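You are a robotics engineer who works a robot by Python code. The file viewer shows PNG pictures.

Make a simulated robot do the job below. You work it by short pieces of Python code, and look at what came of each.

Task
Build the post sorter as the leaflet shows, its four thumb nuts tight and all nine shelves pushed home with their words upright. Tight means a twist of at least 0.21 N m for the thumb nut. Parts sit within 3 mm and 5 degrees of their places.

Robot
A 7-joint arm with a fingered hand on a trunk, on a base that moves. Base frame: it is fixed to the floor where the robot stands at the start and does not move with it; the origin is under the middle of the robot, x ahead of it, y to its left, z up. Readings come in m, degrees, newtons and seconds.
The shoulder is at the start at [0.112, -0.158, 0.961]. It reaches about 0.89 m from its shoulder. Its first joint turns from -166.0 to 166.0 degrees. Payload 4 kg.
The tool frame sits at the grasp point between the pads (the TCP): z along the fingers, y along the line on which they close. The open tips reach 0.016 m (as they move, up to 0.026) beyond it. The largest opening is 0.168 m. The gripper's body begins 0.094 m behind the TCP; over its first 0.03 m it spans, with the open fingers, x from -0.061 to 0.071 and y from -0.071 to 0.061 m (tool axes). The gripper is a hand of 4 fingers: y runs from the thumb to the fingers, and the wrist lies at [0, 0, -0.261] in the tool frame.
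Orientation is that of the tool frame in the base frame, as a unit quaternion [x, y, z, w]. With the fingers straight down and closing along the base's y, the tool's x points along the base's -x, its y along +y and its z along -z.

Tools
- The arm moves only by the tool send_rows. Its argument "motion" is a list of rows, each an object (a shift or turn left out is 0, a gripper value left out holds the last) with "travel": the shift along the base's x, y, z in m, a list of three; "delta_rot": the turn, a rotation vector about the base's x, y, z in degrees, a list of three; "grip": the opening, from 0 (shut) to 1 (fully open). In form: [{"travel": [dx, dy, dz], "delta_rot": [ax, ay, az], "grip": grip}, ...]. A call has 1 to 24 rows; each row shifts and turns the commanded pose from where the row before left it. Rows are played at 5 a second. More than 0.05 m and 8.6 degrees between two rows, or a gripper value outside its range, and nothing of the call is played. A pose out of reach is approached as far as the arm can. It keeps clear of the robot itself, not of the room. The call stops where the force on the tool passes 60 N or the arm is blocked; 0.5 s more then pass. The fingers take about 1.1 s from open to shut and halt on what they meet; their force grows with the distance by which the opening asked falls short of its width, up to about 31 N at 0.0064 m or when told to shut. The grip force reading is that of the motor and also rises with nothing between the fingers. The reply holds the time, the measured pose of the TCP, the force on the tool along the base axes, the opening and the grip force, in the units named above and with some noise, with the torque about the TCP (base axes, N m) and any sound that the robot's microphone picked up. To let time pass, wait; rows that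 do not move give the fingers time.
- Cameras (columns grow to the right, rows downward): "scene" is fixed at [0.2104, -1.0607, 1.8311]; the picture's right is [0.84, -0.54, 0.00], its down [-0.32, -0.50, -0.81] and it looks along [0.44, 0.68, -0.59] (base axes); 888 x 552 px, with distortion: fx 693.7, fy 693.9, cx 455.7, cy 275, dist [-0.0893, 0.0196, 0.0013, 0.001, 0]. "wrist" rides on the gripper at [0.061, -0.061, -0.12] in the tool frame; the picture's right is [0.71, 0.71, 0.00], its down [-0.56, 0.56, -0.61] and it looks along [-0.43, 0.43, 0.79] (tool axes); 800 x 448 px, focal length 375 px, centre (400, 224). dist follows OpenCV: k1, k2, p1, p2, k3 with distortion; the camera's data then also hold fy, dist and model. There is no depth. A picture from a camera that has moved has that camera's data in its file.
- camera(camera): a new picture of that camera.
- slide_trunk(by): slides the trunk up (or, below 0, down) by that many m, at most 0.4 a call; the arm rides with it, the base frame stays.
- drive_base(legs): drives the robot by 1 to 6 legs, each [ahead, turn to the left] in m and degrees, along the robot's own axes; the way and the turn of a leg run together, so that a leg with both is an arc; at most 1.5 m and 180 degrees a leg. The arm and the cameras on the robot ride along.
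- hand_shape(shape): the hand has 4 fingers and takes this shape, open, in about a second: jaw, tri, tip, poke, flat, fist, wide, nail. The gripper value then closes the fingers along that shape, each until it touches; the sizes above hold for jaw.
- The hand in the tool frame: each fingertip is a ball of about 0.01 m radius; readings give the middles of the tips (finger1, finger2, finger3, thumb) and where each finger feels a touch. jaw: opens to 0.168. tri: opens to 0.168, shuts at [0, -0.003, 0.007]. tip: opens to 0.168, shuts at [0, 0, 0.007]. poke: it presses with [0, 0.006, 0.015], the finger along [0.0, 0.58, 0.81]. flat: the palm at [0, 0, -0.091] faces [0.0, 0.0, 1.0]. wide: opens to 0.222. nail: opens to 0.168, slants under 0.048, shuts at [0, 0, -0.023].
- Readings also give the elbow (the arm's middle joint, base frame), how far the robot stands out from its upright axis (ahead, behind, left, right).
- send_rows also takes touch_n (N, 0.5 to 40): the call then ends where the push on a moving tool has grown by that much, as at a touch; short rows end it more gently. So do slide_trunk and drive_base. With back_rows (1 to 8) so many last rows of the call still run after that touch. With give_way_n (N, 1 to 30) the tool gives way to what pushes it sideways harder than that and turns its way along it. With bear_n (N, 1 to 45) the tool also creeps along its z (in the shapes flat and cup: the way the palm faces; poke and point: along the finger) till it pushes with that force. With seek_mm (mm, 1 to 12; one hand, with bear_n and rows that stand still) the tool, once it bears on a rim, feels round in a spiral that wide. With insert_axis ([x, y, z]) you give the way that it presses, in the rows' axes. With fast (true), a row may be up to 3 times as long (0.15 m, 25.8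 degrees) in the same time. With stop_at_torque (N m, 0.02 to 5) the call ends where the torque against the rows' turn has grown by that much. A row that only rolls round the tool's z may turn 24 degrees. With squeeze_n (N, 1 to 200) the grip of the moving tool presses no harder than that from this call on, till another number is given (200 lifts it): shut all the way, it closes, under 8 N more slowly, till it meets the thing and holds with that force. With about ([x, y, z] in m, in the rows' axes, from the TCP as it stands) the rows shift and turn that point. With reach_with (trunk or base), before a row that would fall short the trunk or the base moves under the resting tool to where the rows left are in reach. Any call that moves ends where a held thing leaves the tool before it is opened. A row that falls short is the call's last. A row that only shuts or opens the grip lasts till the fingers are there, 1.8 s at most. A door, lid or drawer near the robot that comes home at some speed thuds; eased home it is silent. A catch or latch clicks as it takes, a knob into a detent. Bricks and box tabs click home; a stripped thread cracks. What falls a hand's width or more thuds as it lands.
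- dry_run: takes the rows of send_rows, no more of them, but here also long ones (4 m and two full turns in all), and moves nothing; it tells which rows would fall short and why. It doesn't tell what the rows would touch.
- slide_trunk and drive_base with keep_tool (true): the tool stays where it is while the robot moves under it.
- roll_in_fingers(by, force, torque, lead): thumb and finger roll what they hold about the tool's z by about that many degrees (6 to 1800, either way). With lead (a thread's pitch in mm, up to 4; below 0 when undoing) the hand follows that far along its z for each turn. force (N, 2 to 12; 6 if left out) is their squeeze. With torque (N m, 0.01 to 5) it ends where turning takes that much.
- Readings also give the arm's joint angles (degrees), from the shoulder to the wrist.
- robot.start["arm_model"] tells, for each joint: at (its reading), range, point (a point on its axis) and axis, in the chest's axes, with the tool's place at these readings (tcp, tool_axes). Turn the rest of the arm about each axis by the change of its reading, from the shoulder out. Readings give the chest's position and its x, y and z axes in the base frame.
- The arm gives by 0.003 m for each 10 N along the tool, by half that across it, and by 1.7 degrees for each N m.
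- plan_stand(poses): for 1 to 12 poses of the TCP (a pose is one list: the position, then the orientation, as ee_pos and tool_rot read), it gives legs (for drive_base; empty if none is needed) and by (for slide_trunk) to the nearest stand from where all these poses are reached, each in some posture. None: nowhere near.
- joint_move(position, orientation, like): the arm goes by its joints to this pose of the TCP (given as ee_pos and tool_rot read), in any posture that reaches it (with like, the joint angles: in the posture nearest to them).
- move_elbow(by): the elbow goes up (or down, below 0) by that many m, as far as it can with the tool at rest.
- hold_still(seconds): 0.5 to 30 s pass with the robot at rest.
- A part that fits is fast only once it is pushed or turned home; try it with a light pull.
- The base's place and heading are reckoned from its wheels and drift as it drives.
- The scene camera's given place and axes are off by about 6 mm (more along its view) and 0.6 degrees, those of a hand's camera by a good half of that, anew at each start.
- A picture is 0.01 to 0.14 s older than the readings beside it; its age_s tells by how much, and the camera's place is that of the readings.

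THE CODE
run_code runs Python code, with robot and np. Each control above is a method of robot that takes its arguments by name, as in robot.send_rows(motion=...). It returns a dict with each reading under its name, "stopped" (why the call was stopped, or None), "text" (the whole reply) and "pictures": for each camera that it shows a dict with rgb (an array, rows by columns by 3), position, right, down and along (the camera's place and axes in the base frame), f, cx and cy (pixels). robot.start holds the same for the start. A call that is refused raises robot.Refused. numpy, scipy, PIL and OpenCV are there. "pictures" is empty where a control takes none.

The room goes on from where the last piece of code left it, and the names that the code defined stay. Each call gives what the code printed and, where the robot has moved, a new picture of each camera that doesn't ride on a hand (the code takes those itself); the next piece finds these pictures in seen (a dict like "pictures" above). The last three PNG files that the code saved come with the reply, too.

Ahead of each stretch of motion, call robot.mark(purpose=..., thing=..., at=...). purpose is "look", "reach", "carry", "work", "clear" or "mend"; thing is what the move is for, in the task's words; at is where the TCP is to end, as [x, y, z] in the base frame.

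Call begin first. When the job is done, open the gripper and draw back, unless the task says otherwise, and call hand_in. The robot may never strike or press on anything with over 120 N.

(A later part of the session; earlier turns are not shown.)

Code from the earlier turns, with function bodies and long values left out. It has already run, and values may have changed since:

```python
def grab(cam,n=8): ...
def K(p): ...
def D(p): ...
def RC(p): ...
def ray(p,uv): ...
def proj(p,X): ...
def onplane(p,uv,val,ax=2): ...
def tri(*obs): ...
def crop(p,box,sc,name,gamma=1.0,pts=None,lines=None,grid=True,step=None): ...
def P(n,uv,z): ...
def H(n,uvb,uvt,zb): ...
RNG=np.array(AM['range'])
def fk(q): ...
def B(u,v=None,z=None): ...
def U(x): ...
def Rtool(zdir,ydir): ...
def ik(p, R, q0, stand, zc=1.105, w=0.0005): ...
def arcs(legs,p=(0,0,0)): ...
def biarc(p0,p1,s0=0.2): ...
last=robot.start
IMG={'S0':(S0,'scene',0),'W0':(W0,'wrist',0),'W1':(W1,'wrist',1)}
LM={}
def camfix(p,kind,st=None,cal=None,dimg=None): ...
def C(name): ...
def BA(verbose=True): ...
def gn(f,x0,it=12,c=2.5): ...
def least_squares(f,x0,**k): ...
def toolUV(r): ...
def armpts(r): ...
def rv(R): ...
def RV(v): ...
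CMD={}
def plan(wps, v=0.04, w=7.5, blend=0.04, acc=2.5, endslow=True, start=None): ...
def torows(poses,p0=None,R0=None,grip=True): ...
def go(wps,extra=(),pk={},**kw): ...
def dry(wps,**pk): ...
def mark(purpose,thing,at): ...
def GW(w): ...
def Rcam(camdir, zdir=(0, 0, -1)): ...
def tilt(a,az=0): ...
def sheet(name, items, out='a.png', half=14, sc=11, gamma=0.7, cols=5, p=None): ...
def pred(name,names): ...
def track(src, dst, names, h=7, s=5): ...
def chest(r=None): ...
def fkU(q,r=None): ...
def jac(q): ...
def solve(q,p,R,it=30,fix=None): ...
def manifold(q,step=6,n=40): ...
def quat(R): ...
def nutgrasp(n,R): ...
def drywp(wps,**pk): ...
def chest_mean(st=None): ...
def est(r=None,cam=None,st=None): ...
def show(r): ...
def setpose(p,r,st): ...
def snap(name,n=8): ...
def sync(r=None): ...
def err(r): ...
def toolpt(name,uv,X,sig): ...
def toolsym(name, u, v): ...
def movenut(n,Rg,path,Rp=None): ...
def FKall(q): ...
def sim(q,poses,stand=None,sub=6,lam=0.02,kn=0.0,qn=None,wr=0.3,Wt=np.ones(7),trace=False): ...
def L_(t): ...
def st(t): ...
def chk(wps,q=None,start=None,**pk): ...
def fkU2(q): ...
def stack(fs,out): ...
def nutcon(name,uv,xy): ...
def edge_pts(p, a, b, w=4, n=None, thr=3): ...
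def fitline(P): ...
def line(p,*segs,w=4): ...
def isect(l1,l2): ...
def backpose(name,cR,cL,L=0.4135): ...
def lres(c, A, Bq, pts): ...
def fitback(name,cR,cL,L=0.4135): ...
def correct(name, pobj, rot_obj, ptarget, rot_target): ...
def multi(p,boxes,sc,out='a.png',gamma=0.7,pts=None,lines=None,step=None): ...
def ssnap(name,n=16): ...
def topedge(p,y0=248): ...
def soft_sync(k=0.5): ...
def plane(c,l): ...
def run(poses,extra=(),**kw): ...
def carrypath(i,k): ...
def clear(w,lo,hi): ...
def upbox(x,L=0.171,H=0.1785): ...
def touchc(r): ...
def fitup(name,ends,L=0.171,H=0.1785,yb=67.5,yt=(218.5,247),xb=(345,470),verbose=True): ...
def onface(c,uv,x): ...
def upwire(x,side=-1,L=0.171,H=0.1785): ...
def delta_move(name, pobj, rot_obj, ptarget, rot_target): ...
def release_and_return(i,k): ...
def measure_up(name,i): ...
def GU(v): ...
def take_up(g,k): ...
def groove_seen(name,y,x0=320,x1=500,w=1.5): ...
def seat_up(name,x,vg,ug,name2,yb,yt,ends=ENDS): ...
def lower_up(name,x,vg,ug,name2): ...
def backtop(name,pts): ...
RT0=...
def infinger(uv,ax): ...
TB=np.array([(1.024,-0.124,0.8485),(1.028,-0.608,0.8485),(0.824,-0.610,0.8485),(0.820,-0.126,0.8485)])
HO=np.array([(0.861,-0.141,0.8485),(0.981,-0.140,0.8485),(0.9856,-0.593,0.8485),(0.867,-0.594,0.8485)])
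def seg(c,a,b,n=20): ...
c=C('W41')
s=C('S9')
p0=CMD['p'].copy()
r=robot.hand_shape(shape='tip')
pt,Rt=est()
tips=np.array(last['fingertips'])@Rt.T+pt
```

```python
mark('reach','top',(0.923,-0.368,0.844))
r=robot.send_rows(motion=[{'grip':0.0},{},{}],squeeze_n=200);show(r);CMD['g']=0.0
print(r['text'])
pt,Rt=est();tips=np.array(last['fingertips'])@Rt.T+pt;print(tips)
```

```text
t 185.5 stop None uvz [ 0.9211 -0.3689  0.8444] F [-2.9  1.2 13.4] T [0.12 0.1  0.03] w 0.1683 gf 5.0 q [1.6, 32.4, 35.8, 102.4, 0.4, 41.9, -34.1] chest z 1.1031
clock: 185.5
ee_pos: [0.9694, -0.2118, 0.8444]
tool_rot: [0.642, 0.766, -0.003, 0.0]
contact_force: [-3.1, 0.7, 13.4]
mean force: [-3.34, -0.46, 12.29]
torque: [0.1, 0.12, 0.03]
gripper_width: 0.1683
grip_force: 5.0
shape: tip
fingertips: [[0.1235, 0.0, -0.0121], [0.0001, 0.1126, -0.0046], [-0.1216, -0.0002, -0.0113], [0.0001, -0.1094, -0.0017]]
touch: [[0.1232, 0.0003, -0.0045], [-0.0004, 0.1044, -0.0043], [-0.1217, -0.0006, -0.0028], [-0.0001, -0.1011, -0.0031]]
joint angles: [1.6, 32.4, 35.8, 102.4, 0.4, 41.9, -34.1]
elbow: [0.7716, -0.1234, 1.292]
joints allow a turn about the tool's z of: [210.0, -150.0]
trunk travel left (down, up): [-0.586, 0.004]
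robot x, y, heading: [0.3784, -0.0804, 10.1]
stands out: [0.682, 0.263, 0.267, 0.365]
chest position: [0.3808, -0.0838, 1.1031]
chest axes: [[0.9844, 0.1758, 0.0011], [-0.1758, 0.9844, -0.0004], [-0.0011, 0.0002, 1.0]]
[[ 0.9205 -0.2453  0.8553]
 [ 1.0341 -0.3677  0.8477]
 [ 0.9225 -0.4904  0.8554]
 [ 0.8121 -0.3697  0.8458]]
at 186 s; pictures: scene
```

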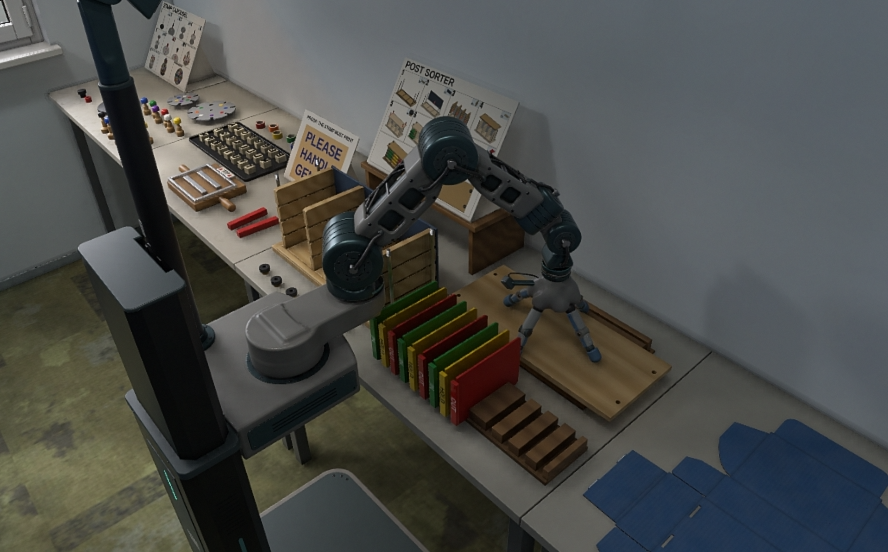

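```python
mark('carry','top',(0.923,-0.368,0.851))
p0=CMD['p'].copy();print(p0)
r=run([(p0+[0,0,z],CMD['R'],0.0) for z in (0.002,0.0045,0.007,0.009,0.011)],extra=[{},{},{}])
print(r['fingertips'],r.get('touch'),r['contact_force'])
pt,Rt=est();tips=np.array(last['fingertips'])@Rt.T+pt;print(tips)
snap('W42'); ssnap('S10')
s=C('S10')
crop(s,(420,230,690,430),6,'b.png',0.8,pts=proj(s,HO))
```

```text
[ 0.9243 -0.367   0.8395]
t 187.7 stop None uvz [ 0.9238 -0.367   0.8617] F [-0.  -0.8 24.3] T [0.03 0.18 0.01] w 0.166 gf 12.0 q [1.5, 32.1, 33.8, 101.9, 0.5, 44.1, -33.8] chest z 1.102
   est [ 0.9247 -0.3675  0.8601] est-cmd mm [ 0.3 -0.5  9.6] deg [-0.46 -0.05 -0.14]
   >> ['mean force: [-1.23, -0.12, 21.02]', 'touch: [-, [-0.0001, 0.094, 0.0123], -, [0.0003, -0.0943, 0.0131]]', "joints allow a turn about the tool's z of: [210.0, -150.0]"]
[[0.1167, 0.0006, -0.0059], [0.0006, 0.0934, 0.0055], [-0.1171, -0.0006, -0.0077], [-0.0003, -0.0943, 0.0064]] [None, [-0.0001, 0.094, 0.0123], None, [0.0003, -0.0943, 0.0131]] [0.1, -0.8, 24.3]
[[ 0.9243 -0.2508  0.8651]
 [ 1.0181 -0.3662  0.8547]
 [ 0.9251 -0.4846  0.8688]
 [ 0.8304 -0.3687  0.8537]]
at 188 s; pictures: scene, b.png
```

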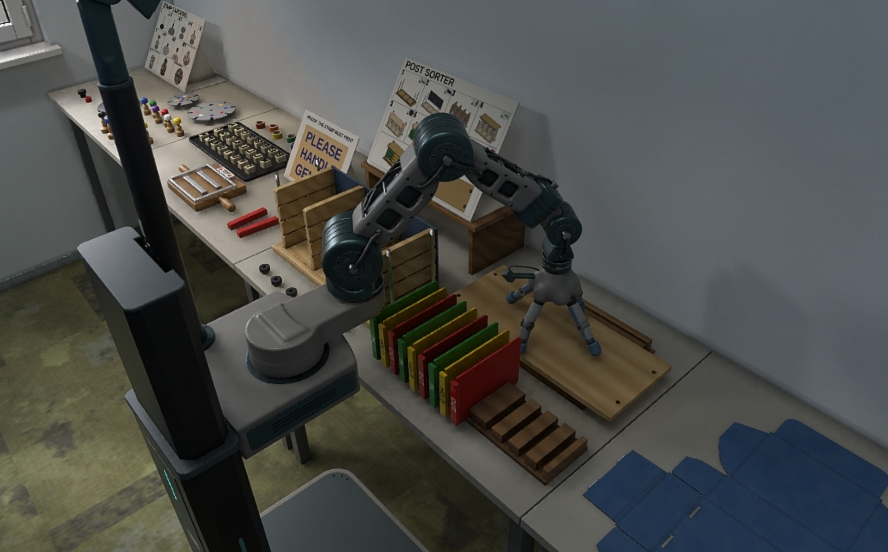

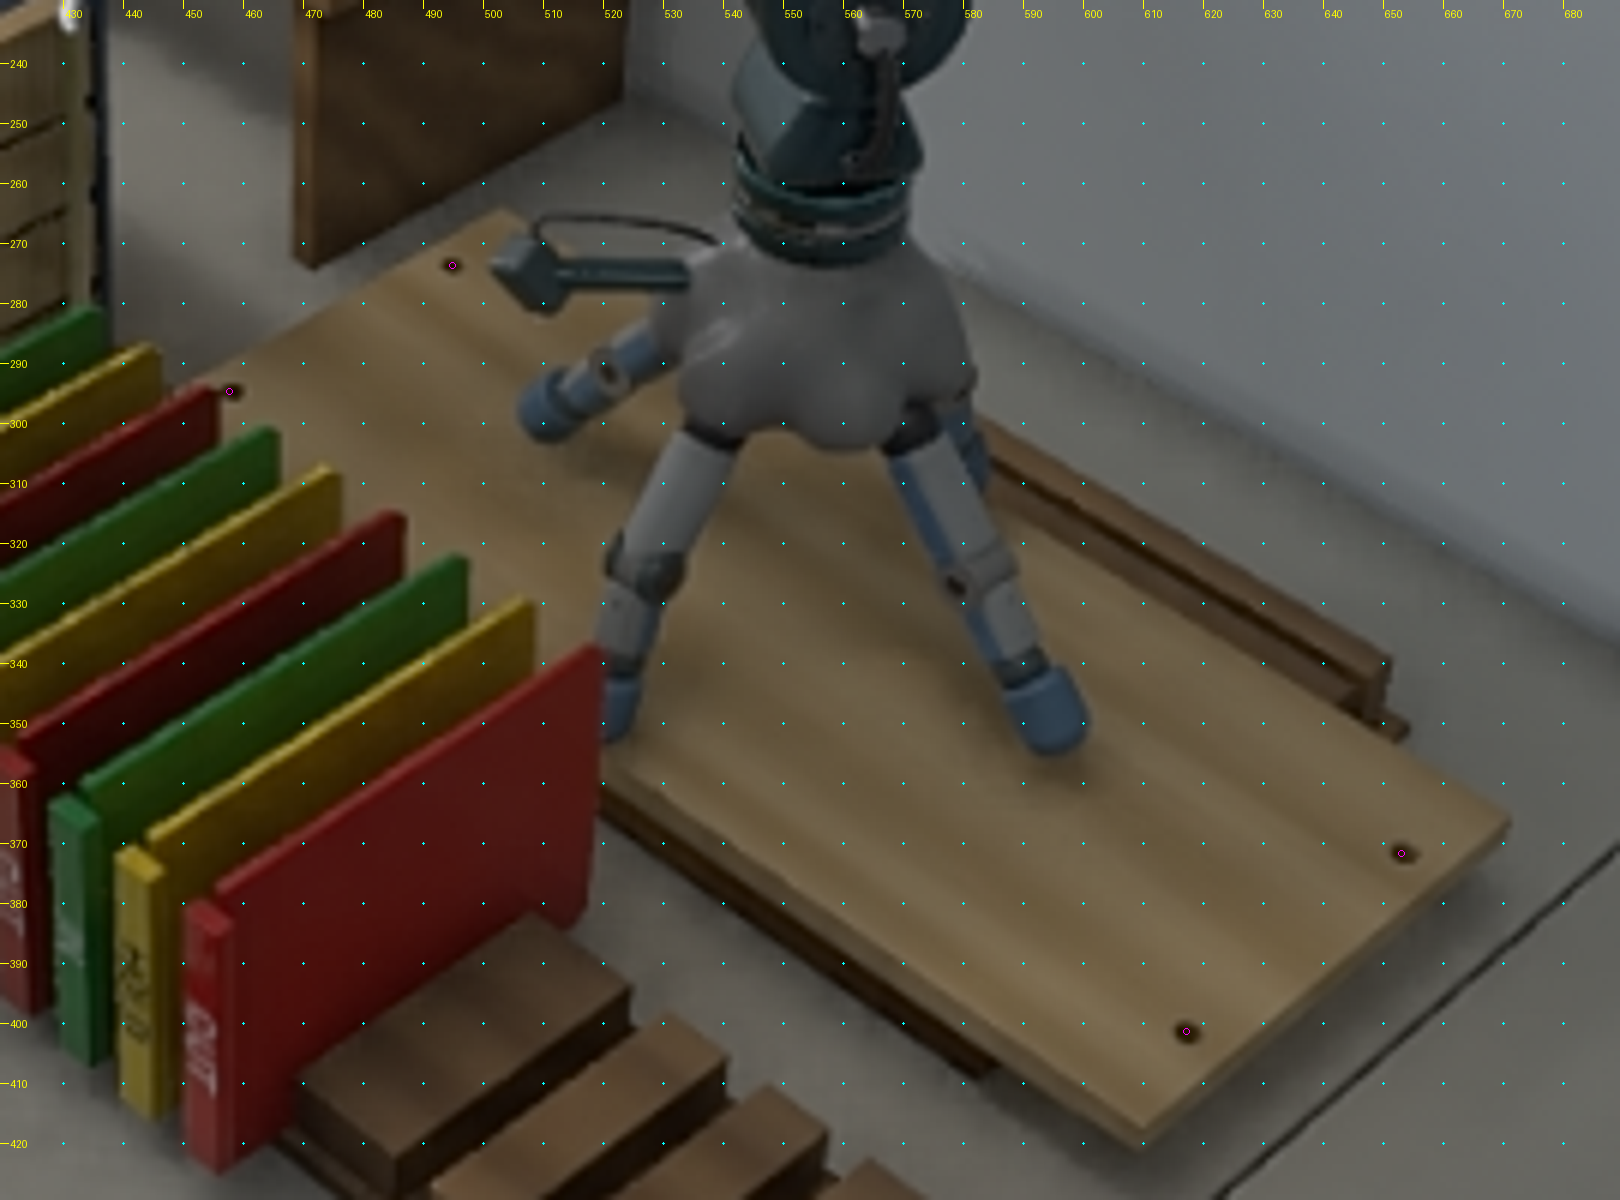

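```python
mark('mend','top',(0.9235,-0.367,0.840))
p0=CMD['p'].copy()
r=run([(p0+[0,0,0.005],CMD['R'],1.0),(p0+[0,0,0.010],CMD['R'],1.0)])
print(r['fingertips'],r.get('touch'),r['contact_force'])
r=robot.hand_shape(shape='wide');show(r);CMD['g']=1.0;err(r)
print(r['fingertips'],r.get('touch'),r['contact_force'])
snap('W43')
c=C('W43')
crop(c,(0,0,800,448),2,'a.png',0.7,lines=[seg(c,TB[i],TB[(i+1)%4]) for i in range(3)])
```

```text
t 188.6 stop None uvz [ 0.9242 -0.3675  0.8617] F [ 0.1 -0.1  3.3] T [0.02 0.05 0.02] w 0.1679 gf 0.0 q [1.6, 32.2, 33.4, 102.0, 0.2, 44.5, -33.8] chest z 1.1019
   est [ 0.9244 -0.3676  0.8616] est-cmd mm [ 0.  -0.6  1.1] deg [-0.18 -0.08 -0.13]
   >> ['touch: [-, [-0.0005, 0.0954, 0.0141], -, [0.0, -0.0953, 0.0136]]', "joints allow a turn about the tool's z of: [210.0, -150.0]"]
[[0.1241, 0.0003, -0.0125], [0.0003, 0.0947, 0.006], [-0.1238, -0.0008, -0.013], [0.0002, -0.0946, 0.0061]] [None, [-0.0005, 0.0954, 0.0141], None, [0.0, -0.0953, 0.0136]] [0.1, -0.1, 3.3]
t 189.5 stop None uvz [ 0.9236 -0.367   0.8606] F [ 0.2  0.1 -1.3] T [-0.01 -0.03  0.02] w 0.2212 gf 0.0 q [1.6, 32.2, 33.6, 102.1, 0.2, 44.3, -33.8] chest z 1.1021
   est [ 0.9238 -0.3672  0.8601] est-cmd mm [-0.6 -0.2 -0.4] deg [-0.11  0.   -0.13]
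[[0.1221, 0.0001, -0.0104], [0.0, 0.1201, -0.0107], [-0.1208, 0.0001, -0.0114], [-0.0004, -0.1221, -0.0108]] None [0.2, 0.1, -1.3]
at 190 s; pictures: scene, a.png
```

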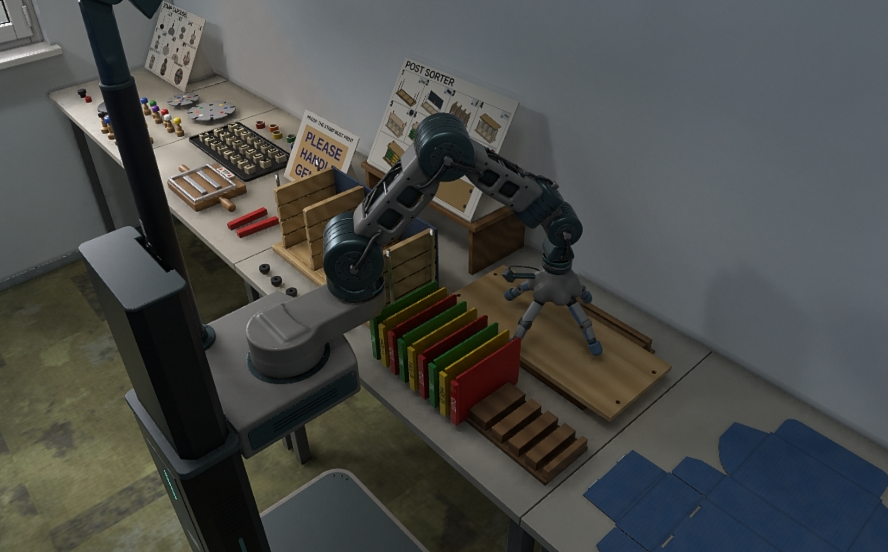

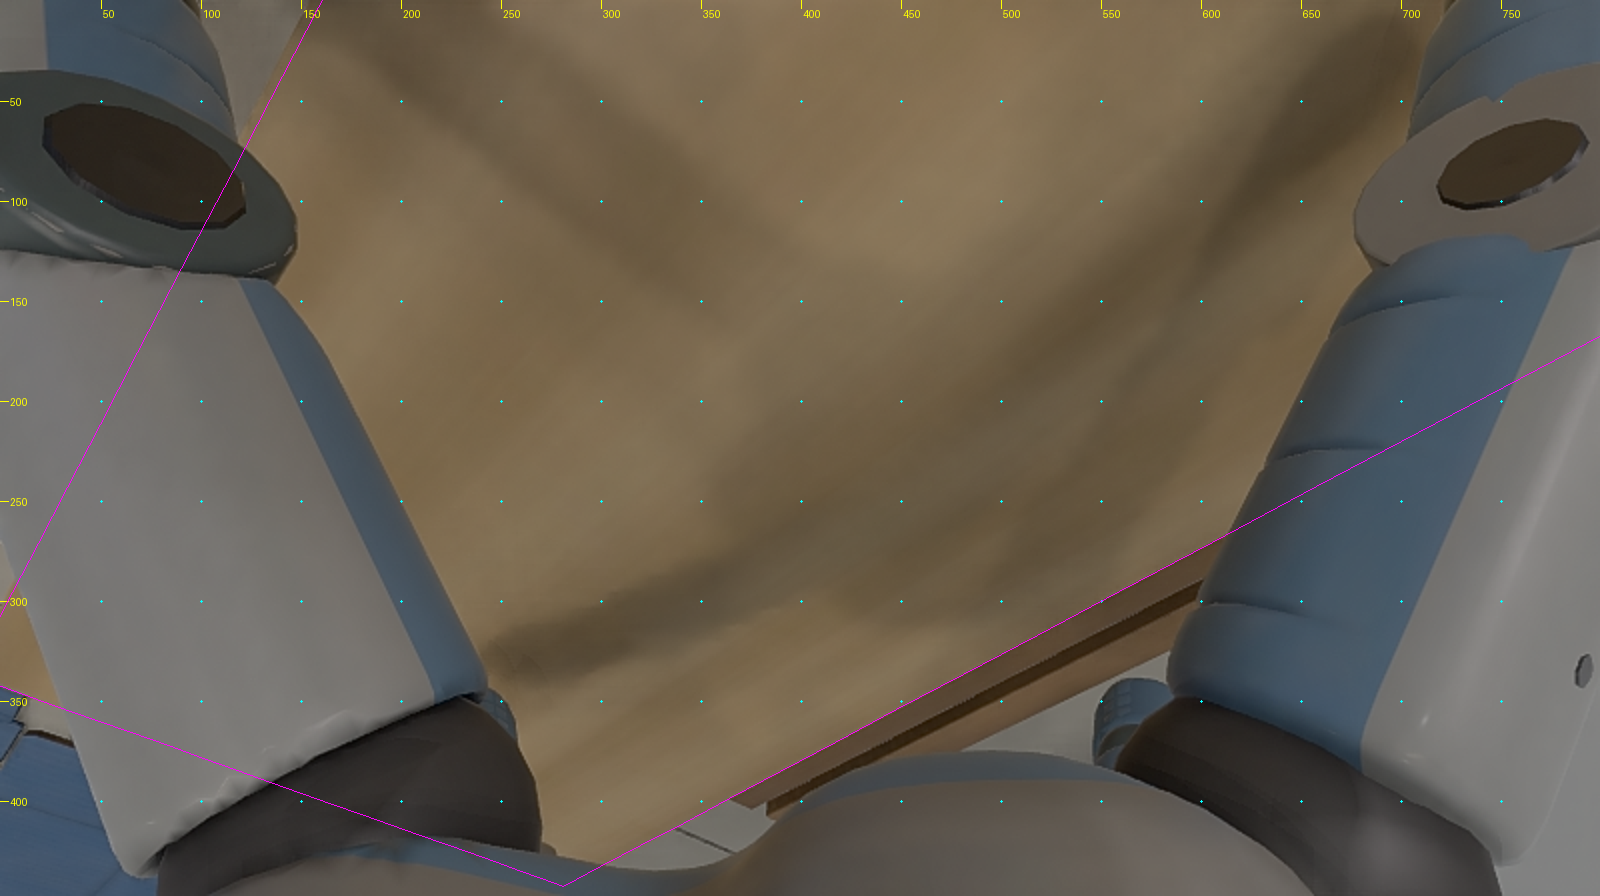

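```python
mark('mend','top',(0.925,-0.367,0.840))
r=run([(np.array([0.9255,-0.367,z]),RT0,1.0) for z in (0.854,0.848,0.844,0.841,0.839)],extra=[{}],squeeze_n=200)
print(r['fingertips'],r.get('touch'),r['contact_force'])
r=robot.hand_shape(shape='tip');show(r);err(r)
print(r['fingertips'],r.get('touch'),r['contact_force'])
```

```text
t 191.2 stop None uvz [ 0.9254 -0.3677  0.8427] F [-1.1  0.8 10.7] T [ 0.    0.02 -0.03] w 0.2215 gf 0.0 q [1.7, 32.0, 36.2, 102.1, 0.3, 41.4, -33.7] chest z 1.1024
   est [ 0.9255 -0.3681  0.842 ] est-cmd mm [-0.  -1.1  3. ] deg [-0.35 -0.21 -0.2 ]
   >> ['touch: [[0.1252, -0.0002, -0.0062], -, [-0.1223, -0.0007, -0.0057], -]', "joints allow a turn about the tool's z of: [210.0, -150.0]"]
[[0.1238, 0.0004, -0.0122], [0.0003, 0.1204, -0.0096], [-0.1219, -0.0002, -0.0121], [-0.0004, -0.1221, -0.0108]] [[0.1252, -0.0002, -0.0062], None, [-0.1223, -0.0007, -0.0057], None] [-1.2, 0.6, 10.7]
t 192.1 stop None uvz [ 0.9229 -0.3668  0.8424] F [-2.  -0.3 13. ] T [0.04 0.3  0.03] w 0.168 gf 0.2 q [1.8, 31.8, 36.3, 101.7, 0.3, 42.3, -33.7] chest z 1.1025
   est [ 0.924  -0.3671  0.8424] est-cmd mm [-1.5 -0.1  3.4] deg [-0.04  0.39 -0.11]
[[0.1238, 0.0004, -0.0122], [-0.0001, 0.112, -0.0027], [-0.1253, 0.0001, -0.0139], [-0.0005, -0.111, -0.0032]] [[0.1239, -0.0005, -0.0044], [0.0, 0.1038, -0.0051], [-0.1252, -0.0004, -0.0048], [0.0, -0.1029, -0.0044]] [-1.9, -0.6, 13.0]
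at 192 s; pictures: scene
```

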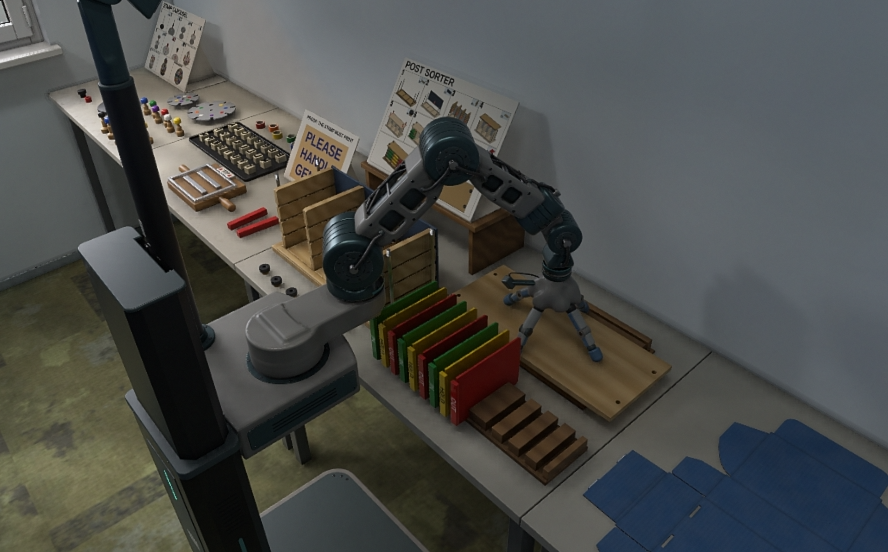

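```python
mark('carry','top',(0.924,-0.367,0.850))
p0=CMD['p'].copy()
r=run([(p0+[-0.0005*k,0,0.002*k],CMD['R'],1.0) for k in (1,2,3)],extra=[{},{}])
print(r['fingertips'],r.get('touch'),r['contact_force'])
```

```text
t 193.7 stop None uvz [ 0.9194 -0.3678  0.8587] F [-18.6   0.4  32.6] T [-0.01 -1.53 -0.04] w 0.1668 gf 0.1 q [1.5, 33.9, 32.4, 105.5, -1.6, 39.8, -33.9] chest z 1.102
   est [ 0.9208 -0.3683  0.8566] est-cmd mm [-3.2 -1.3 11.6] deg [-0.33 -2.66 -0.53]
   >> ['mean force: [-16.63, -1.54, 29.84]', 'touch: [-, [0.0004, 0.0912, 0.0142], -, [-0.0008, -0.0859, 0.0058]]', "joints allow a turn about the tool's z of: [210.0, -150.0]"]
[[0.1238, 0.0004, -0.0122], [0.0005, 0.0896, 0.008], [-0.1242, 0.0001, -0.0121], [0.0003, -0.0921, 0.0063]] [None, [0.0004, 0.0912, 0.0142], None, [-0.0008, -0.0859, 0.0058]] [-18.4, -2.7, 32.6]
at 194 s; pictures: scene
```

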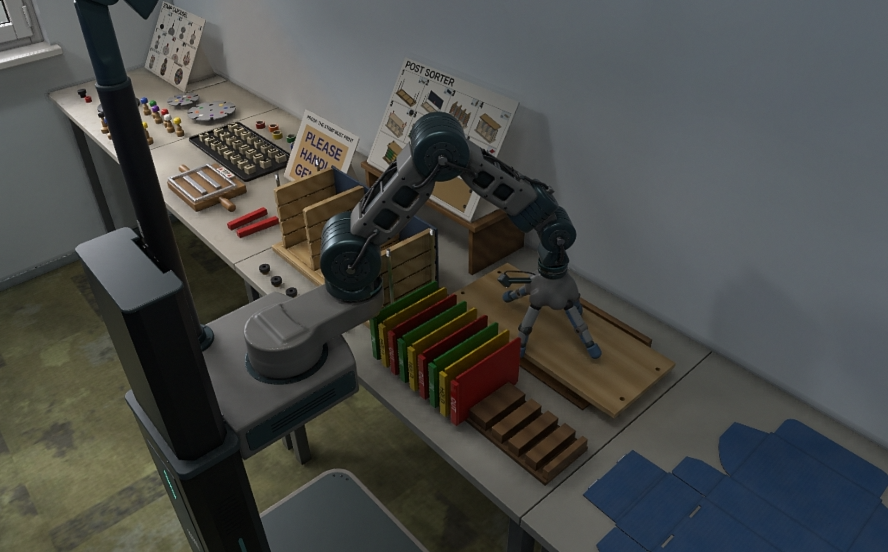

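```python
print(RNG)
for j in robot.start['arm_model']['joints'] if isinstance(robot.start['arm_model'],dict) and 'joints' in robot.start['arm_model'] else [robot.start['arm_model']]: print(j)
ssnap('S11');s=C('S11')
crop(s,(420,230,690,430),6,'b.png',0.7,pts=proj(s,HO))
```

```text
[[-164.  164.]
 [-135.  135.]
 [ -84.  118.]
 [   2.  147.]
 [ -84.   84.]
 [-115.  115.]
 [-172.  172.]]
{'at': [71.67, -66.21, -23.72, 102.61, -0.12, 101.11, -95.33], 'range': [[-164.0, 164.0], [-135.0, 135.0], [-84.0, 118.0], [2.0, 147.0], [-84.0, 84.0], [-115.0, 115.0], [-172.0, 172.0]], 'point': [[0.06, 0.0, -0.1597], [0.1122, -0.1575, -0.0797], [0.1122, -0.1575, 0.0001], [0.04, -0.1506, 0.2546], [0.2397, -0.1697, 0.3307], [0.3129, -0.1765, 0.3451], [0.3129, -0.1765, 0.2751]], 'axis': [[0.0, 0.0, -1.0], [0.0, 0.0, -1.0], [0.095, 0.9955, 0.0], [0.095, 0.9955, 0.0], [0.1917, -0.0183, -0.9813], [0.093, 0.9957, -0.0004], [-0.0001, -0.0004, -1.0]], 'slides': [False, False, False, False, False, False, False], 'tcp': [0.3129, -0.1766, 0.0843], 'tool_axes': [[-1.0, 0.0001, 0.0001], [0.0001, 1.0, -0.0004], [-0.0001, -0.0004, -1.0]]}
at 194 s; pictures: b.png
```

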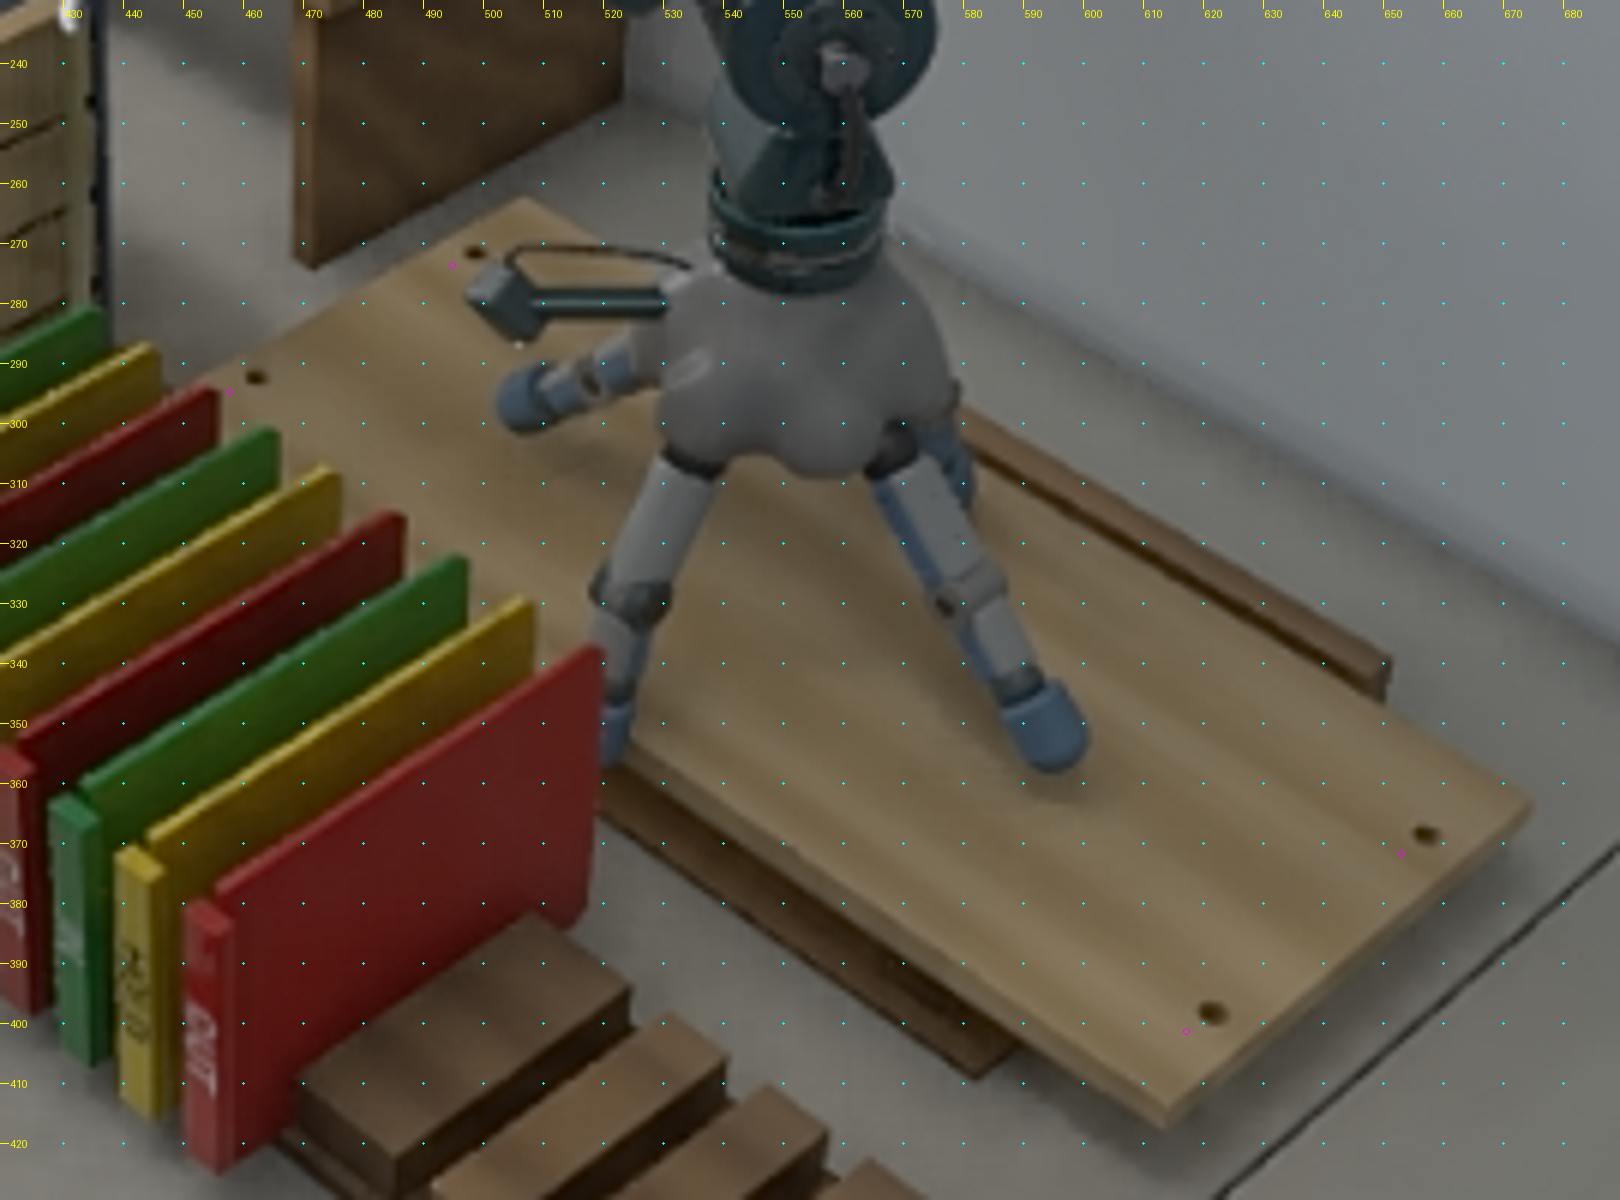

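```python
multi(s,[(515,345,625,430)],13,'a.png',gamma=0.5)
for uv in [(582,409.5),(589,404.5),(521,367)]: print(uv,onplane(s,uv,0.8013))
for uv in [(657.2,368.5),(621.5,398.3),(462,292.3),(498.5,271.7),(613.5,414),(674.5,363)]: print(uv,onplane(s,uv,0.8485))
multi(s,[(465,370,600,495)],10,'b.png',gamma=0.6)
print(sorted(LM.keys()))
```

```text
(582, 409.5) [ 0.8377 -0.5369  0.8013]
(589, 404.5) [ 0.8584 -0.5377  0.8013]
(521, 367) [ 0.8348 -0.371   0.8013]
(657.2, 368.5) [ 0.9994 -0.5933  0.8485]
(621.5, 398.3) [ 0.8796 -0.5946  0.8485]
(462, 292.3) [ 0.8744 -0.1406  0.8485]
(498.5, 271.7) [ 0.9931 -0.1402  0.8485]
(613.5, 414) [ 0.8361 -0.6093  0.8485]
(674.5, 363) [ 1.0391 -0.6081  0.8485]
['N1', 'N2', 'N3', 'N4', 'N4g', 'bkL', 'bkR', 'hBL', 'hBR', 'hFL', 'hFR', 'hold', 'iA_L', 'iA_R', 'iB_L', 'iB_R', 'iC_L', 'iC_R', 'leg', 'lfR', 'ln1', 'ln2', 'rBL', 'rBR', 'rFL', 'rFR', 'sh1', 'sh4', 'sh7', 'stF', 'tBL', 'tBR', 'tFR']
at 194 s; pictures: a.png, b.png
```

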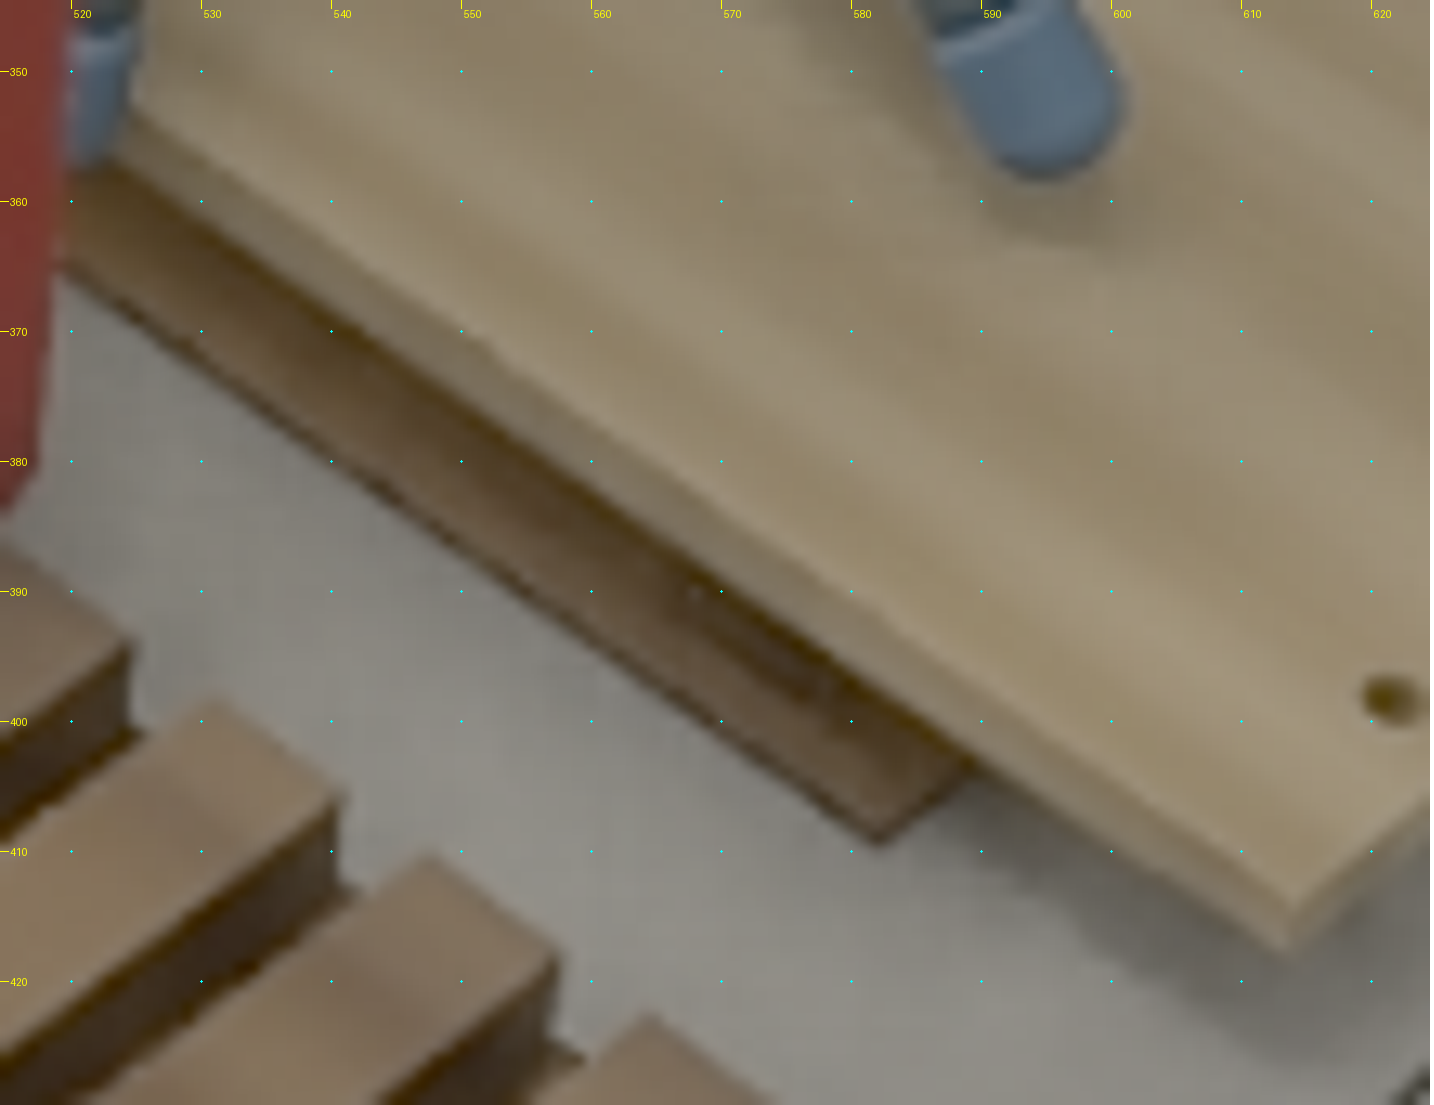

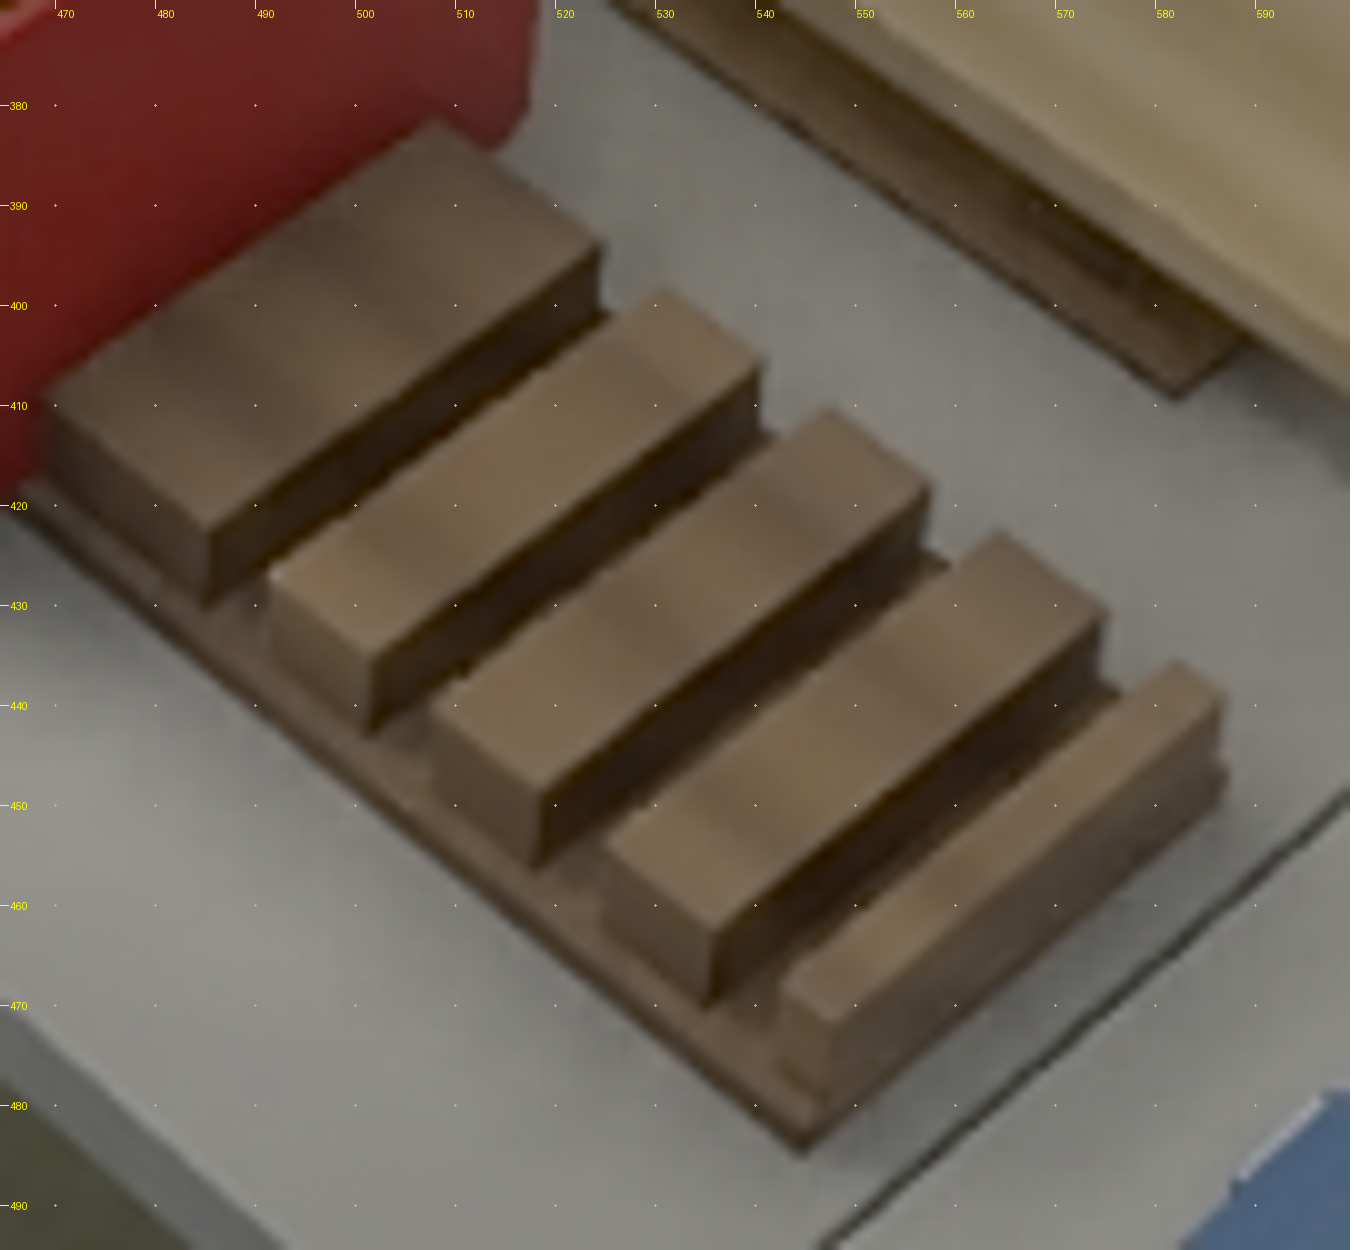

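```python
p=grab('scene',48);IMG['S12']=(p,'scene',0);s=C('S12')
q=dict(s);a=s['rgb'].copy();g=a.sum(2,keepdims=True);q['rgb']=np.clip((np.repeat(g,3,2)-40)*1.6,0,255)
multi(q,[(515,350,600,415)],17,'a.png',gamma=0.9)
def vert(c,uvb,uvt,zb=0.8013):
    P=onplane(c,uvb,zb);zs=np.linspace(zb,zb+0.06,601);e=[np.linalg.norm(proj(c,np.r_[P[:2],z])-uvt) for z in zs];return P,zs[np.argmin(e)],min(e)
print(vert(s,(544.5,485),(544.7,482.5)))
print(vert(s,(586.3,449.3),(586.8,439)))
print(vert(s,(547.5,482.8),(547.5,471.5)))
print(vert(s,(613.3,417.6),(613.6,414),0.838))
print(LM['hold'],LM['ln1'],LM['ln2'])
```

```text
(array([ 0.649 , -0.6091,  0.8013]), np.float64(0.8086), np.float64(0.10043318255468511))
(array([ 0.7666, -0.6074,  0.8013]), np.float64(0.8303), np.float64(1.2387146244519025))
(array([ 0.6565, -0.6095,  0.8013]), np.float64(0.8332999999999999), np.float64(1.387279357921187))
(array([ 0.8371, -0.6098,  0.838 ]), np.float64(0.8479), np.float64(0.4027261951587385))
[ 1.0548 -0.205   0.8331] [ 0.9905 -0.0182  0.9773] [ 1.0104 -0.018   1.0118]
at 194 s; pictures: a.png
```

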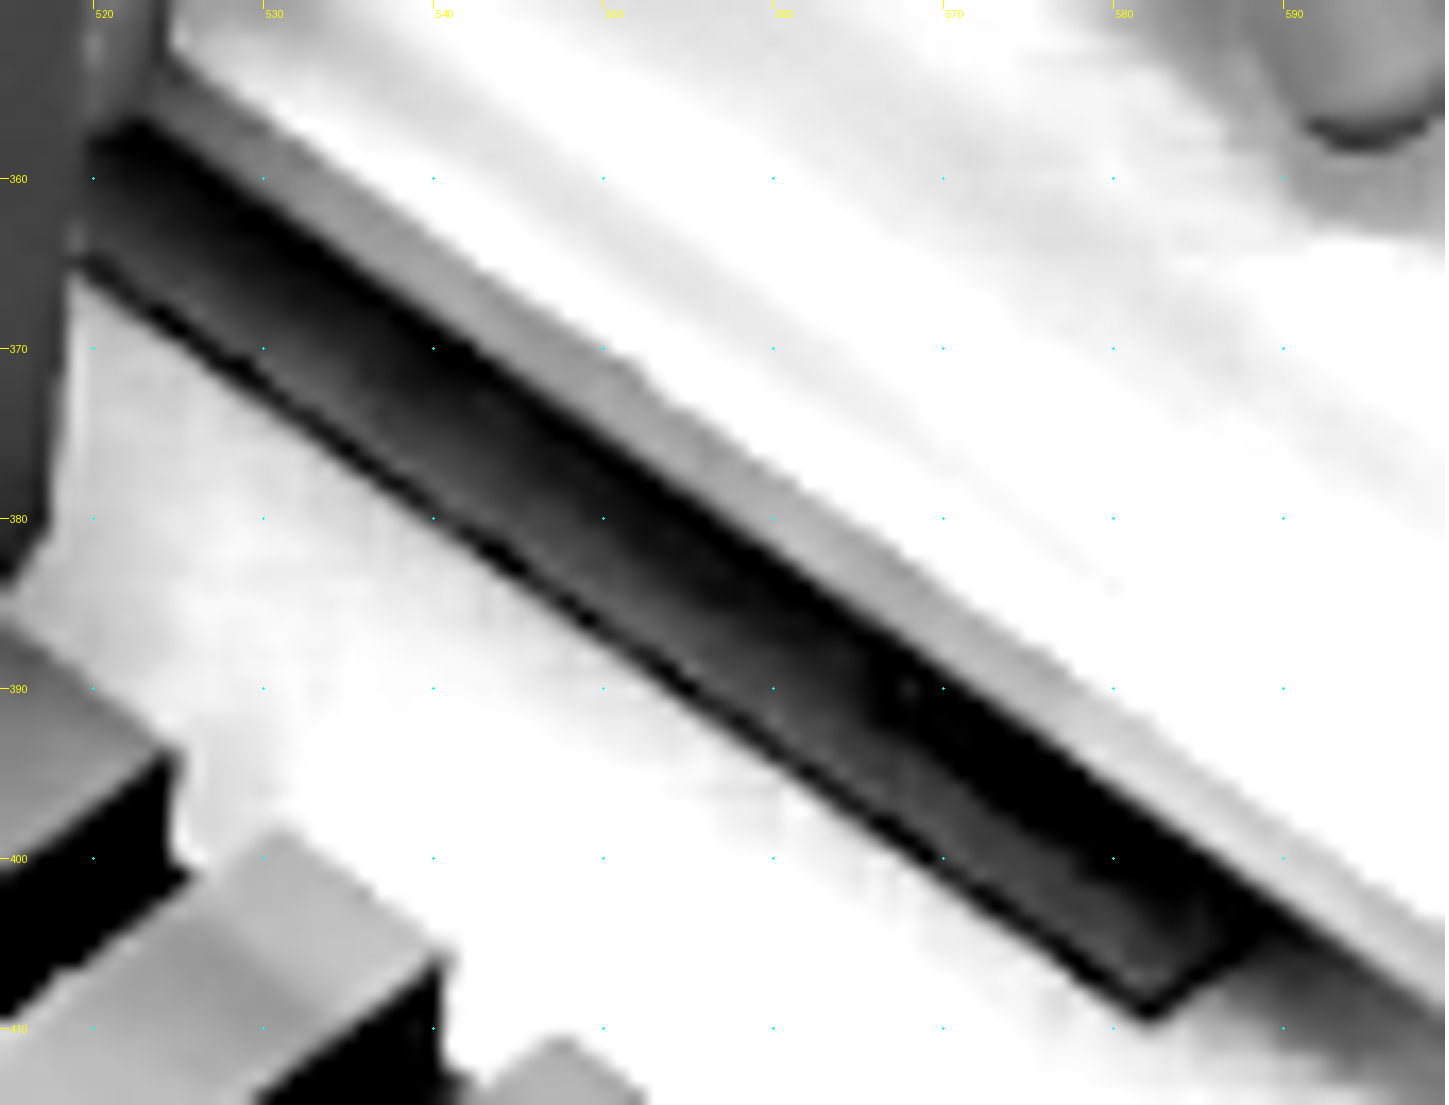

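```python
for uv in [(567,391.8),(577,399),(578,398.5)]: print(uv,onplane(s,uv,0.8045))
PIV=np.array([0.052,-0.0865])
def finger_pts(r):
    a=np.arcsin((r-PIV[0])/0.102);k=a+np.radians(10)
    return np.array([[0.047,-0.092],PIV+0.0445*np.array([np.sin(k),np.cos(k)]),PIV+0.102*np.array([np.sin(a),np.cos(a)])])
def hand_spheres(r,dirs=((1,0),(0,1),(-1,0),(0,-1)),body=True):
    S=[];L=[]
    rs=np.broadcast_to(r,(4,))
    for i,d in enumerate(dirs):
        f=finger_pts(rs[i]);P=np.c_[f[:,0]*d[0],f[:,0]*d[1],f[:,1]]
        for t in np.linspace(0,1,8): S.append(np.r_[P[0]+(P[1]-P[0])*t,0.012]);L.append('prox%d'%i)
        S.append(np.r_[P[1],0.0135]);L.append('knu%d'%i)
        for t in np.linspace(0,1,12): S.append(np.r_[P[1]+(P[2]-P[1])*t,0.0095]);L.append(('tip%d' if t==1 else 'dist%d')%i)
    if body:
        for z in (-0.104,-0.12,-0.135):
            for a in np.radians(np.arange(0,360,15)): S.append([0.047*np.cos(a),0.047*np.sin(a),z,0.01]);L.append('body')
        for z in np.linspace(-0.15,-0.21,5): S.append([0,0,z,0.034]);L.append('neck')
        S.append([0,0,-0.261,0.052]);L.append('wrist')
        S.append([0.064,-0.064,-0.132,0.022]);L.append('cam')
    return np.array(S),L
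def boxdist(X,b):
    lo,hi=np.array(b[0]),np.array(b[1]);d=np.maximum(lo-X,X-hi)
    return np.linalg.norm(np.maximum(d,0),axis=1)+np.minimum(d.max(1),0)
def clear(p,R,r,boxes,**kw):
    S,L=hand_spheres(r,**kw);X=S[:,:3]@R.T+p;out={}
    for n,b in boxes.items():
        d=boxdist(X,b)-S[:,3];i=d.argmin();out[n]=(round(d[i]*1000,1),L[i])
    return out
BX=dict(top=((0.8343,-0.609,0.8385),(1.038,-0.125,0.8485)),strip=((0.850,-0.6,0.8325),(1.03,-0.13,0.84)),plate=((0.836,-0.537,0.79),(1.01,-0.2,0.8045)),
  batten=((0.85,-0.522,0.8),(1.0,-0.488,0.8325)),rack=((0.65,-0.61,0.79),(0.768,-0.41,0.834)),sh9=((0.61,-0.406,0.8),(0.789,-0.15,0.934)))
def Rpy(pitch,yaw):
    a,b=np.radians(pitch),np.radians(yaw);z=np.array([np.cos(a)*np.cos(b),np.cos(a)*np.sin(b),-np.sin(a)])
    return Rcam((np.sin(a)*np.cos(b),np.sin(a)*np.sin(b),np.cos(a)),z)
def lowtip_pose(uvz,R,r):
    f=finger_pts(r)[2];t=np.array([-f[0]/2,f[0]/2,f[1]]);return np.array(uvz)-R@t
for th,u,z in [(40,0.812,0.86),(36,0.818,0.838),(34,0.832,0.824),(31,0.848,0.818),(28,0.864,0.816),(26,0.868,0.816),(28,0.870,0.816)]:
    R=Rpy(th,15);p=lowtip_pose((u,-0.447-(0.864-u)*0.27,z),R,0.036);print(th,u,z,p.round(4),clear(p,R,0.036,BX))
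```

```text
(567, 391.8) [ 0.8498 -0.4866  0.8045]
(577, 399) [ 0.8496 -0.5134  0.8045]
(578, 398.5) [ 0.8521 -0.5139  0.8045]
40 0.812 0.86 [ 0.8173 -0.4596  0.8887] {'top': (np.float64(10.0), 'tip1'), 'strip': (np.float64(27.7), 'tip1'), 'plate': (np.float64(48.7), 'tip1'), 'batten': (np.float64(32.3), 'tip1'), 'rack': (np.float64(30.8), 'dist2'), 'sh9': (np.float64(11.2), 'knu3')}
36 0.818 0.838 [ 0.8213 -0.4585  0.867 ] {'top': (np.float64(0.2), 'tip1'), 'strip': (np.float64(15.9), 'tip1'), 'plate': (np.float64(25.9), 'tip1'), 'batten': (np.float64(16.8), 'tip1'), 'rack': (np.float64(11.6), 'dist2'), 'sh9': (np.float64(9.0), 'knu3')}
34 0.832 0.824 [ 0.8343 -0.455   0.8531] {'top': (np.float64(2.0), 'dist1'), 'strip': (np.float64(4.7), 'tip1'), 'plate': (np.float64(10.0), 'tip1'), 'batten': (np.float64(4.3), 'tip1'), 'rack': (np.float64(-1.5), 'knu2'), 'sh9': (np.float64(11.4), 'prox3')}
31 0.848 0.818 [ 0.8489 -0.4511  0.8472] {'top': (np.float64(2.6), 'dist1'), 'strip': (np.float64(2.4), 'dist1'), 'plate': (np.float64(4.0), 'tip1'), 'batten': (np.float64(-0.8), 'dist1'), 'rack': (np.float64(1.1), 'prox2'), 'sh9': (np.float64(9.8), 'knu2')}
28 0.864 0.816 [ 0.8634 -0.4472  0.8452] {'top': (np.float64(1.1), 'dist1'), 'strip': (np.float64(0.0), 'dist1'), 'plate': (np.float64(2.0), 'tip1'), 'batten': (np.float64(-4.3), 'dist1'), 'rack': (np.float64(4.9), 'prox2'), 'sh9': (np.float64(9.2), 'knu2')}
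26 0.868 0.816 [ 0.8664 -0.4463  0.8451] {'top': (np.float64(-0.0), 'knu1'), 'strip': (np.float64(-0.1), 'dist1'), 'plate': (np.float64(2.0), 'tip1'), 'batten': (np.float64(-4.9), 'dist1'), 'rack': (np.float64(4.1), 'prox2'), 'sh9': (np.float64(9.1), 'body')}
28 0.87 0.816 [ 0.8694 -0.4455  0.8452] {'top': (np.float64(-3.2), 'knu1'), 'strip': (np.float64(-1.7), 'dist1'), 'plate': (np.float64(2.0), 'tip1'), 'batten': (np.float64(-5.4), 'dist1'), 'rack': (np.float64(8.3), 'prox2'), 'sh9': (np.float64(7.9), 'body')}
at 194 s; pictures: none, as the robot has not moved
```

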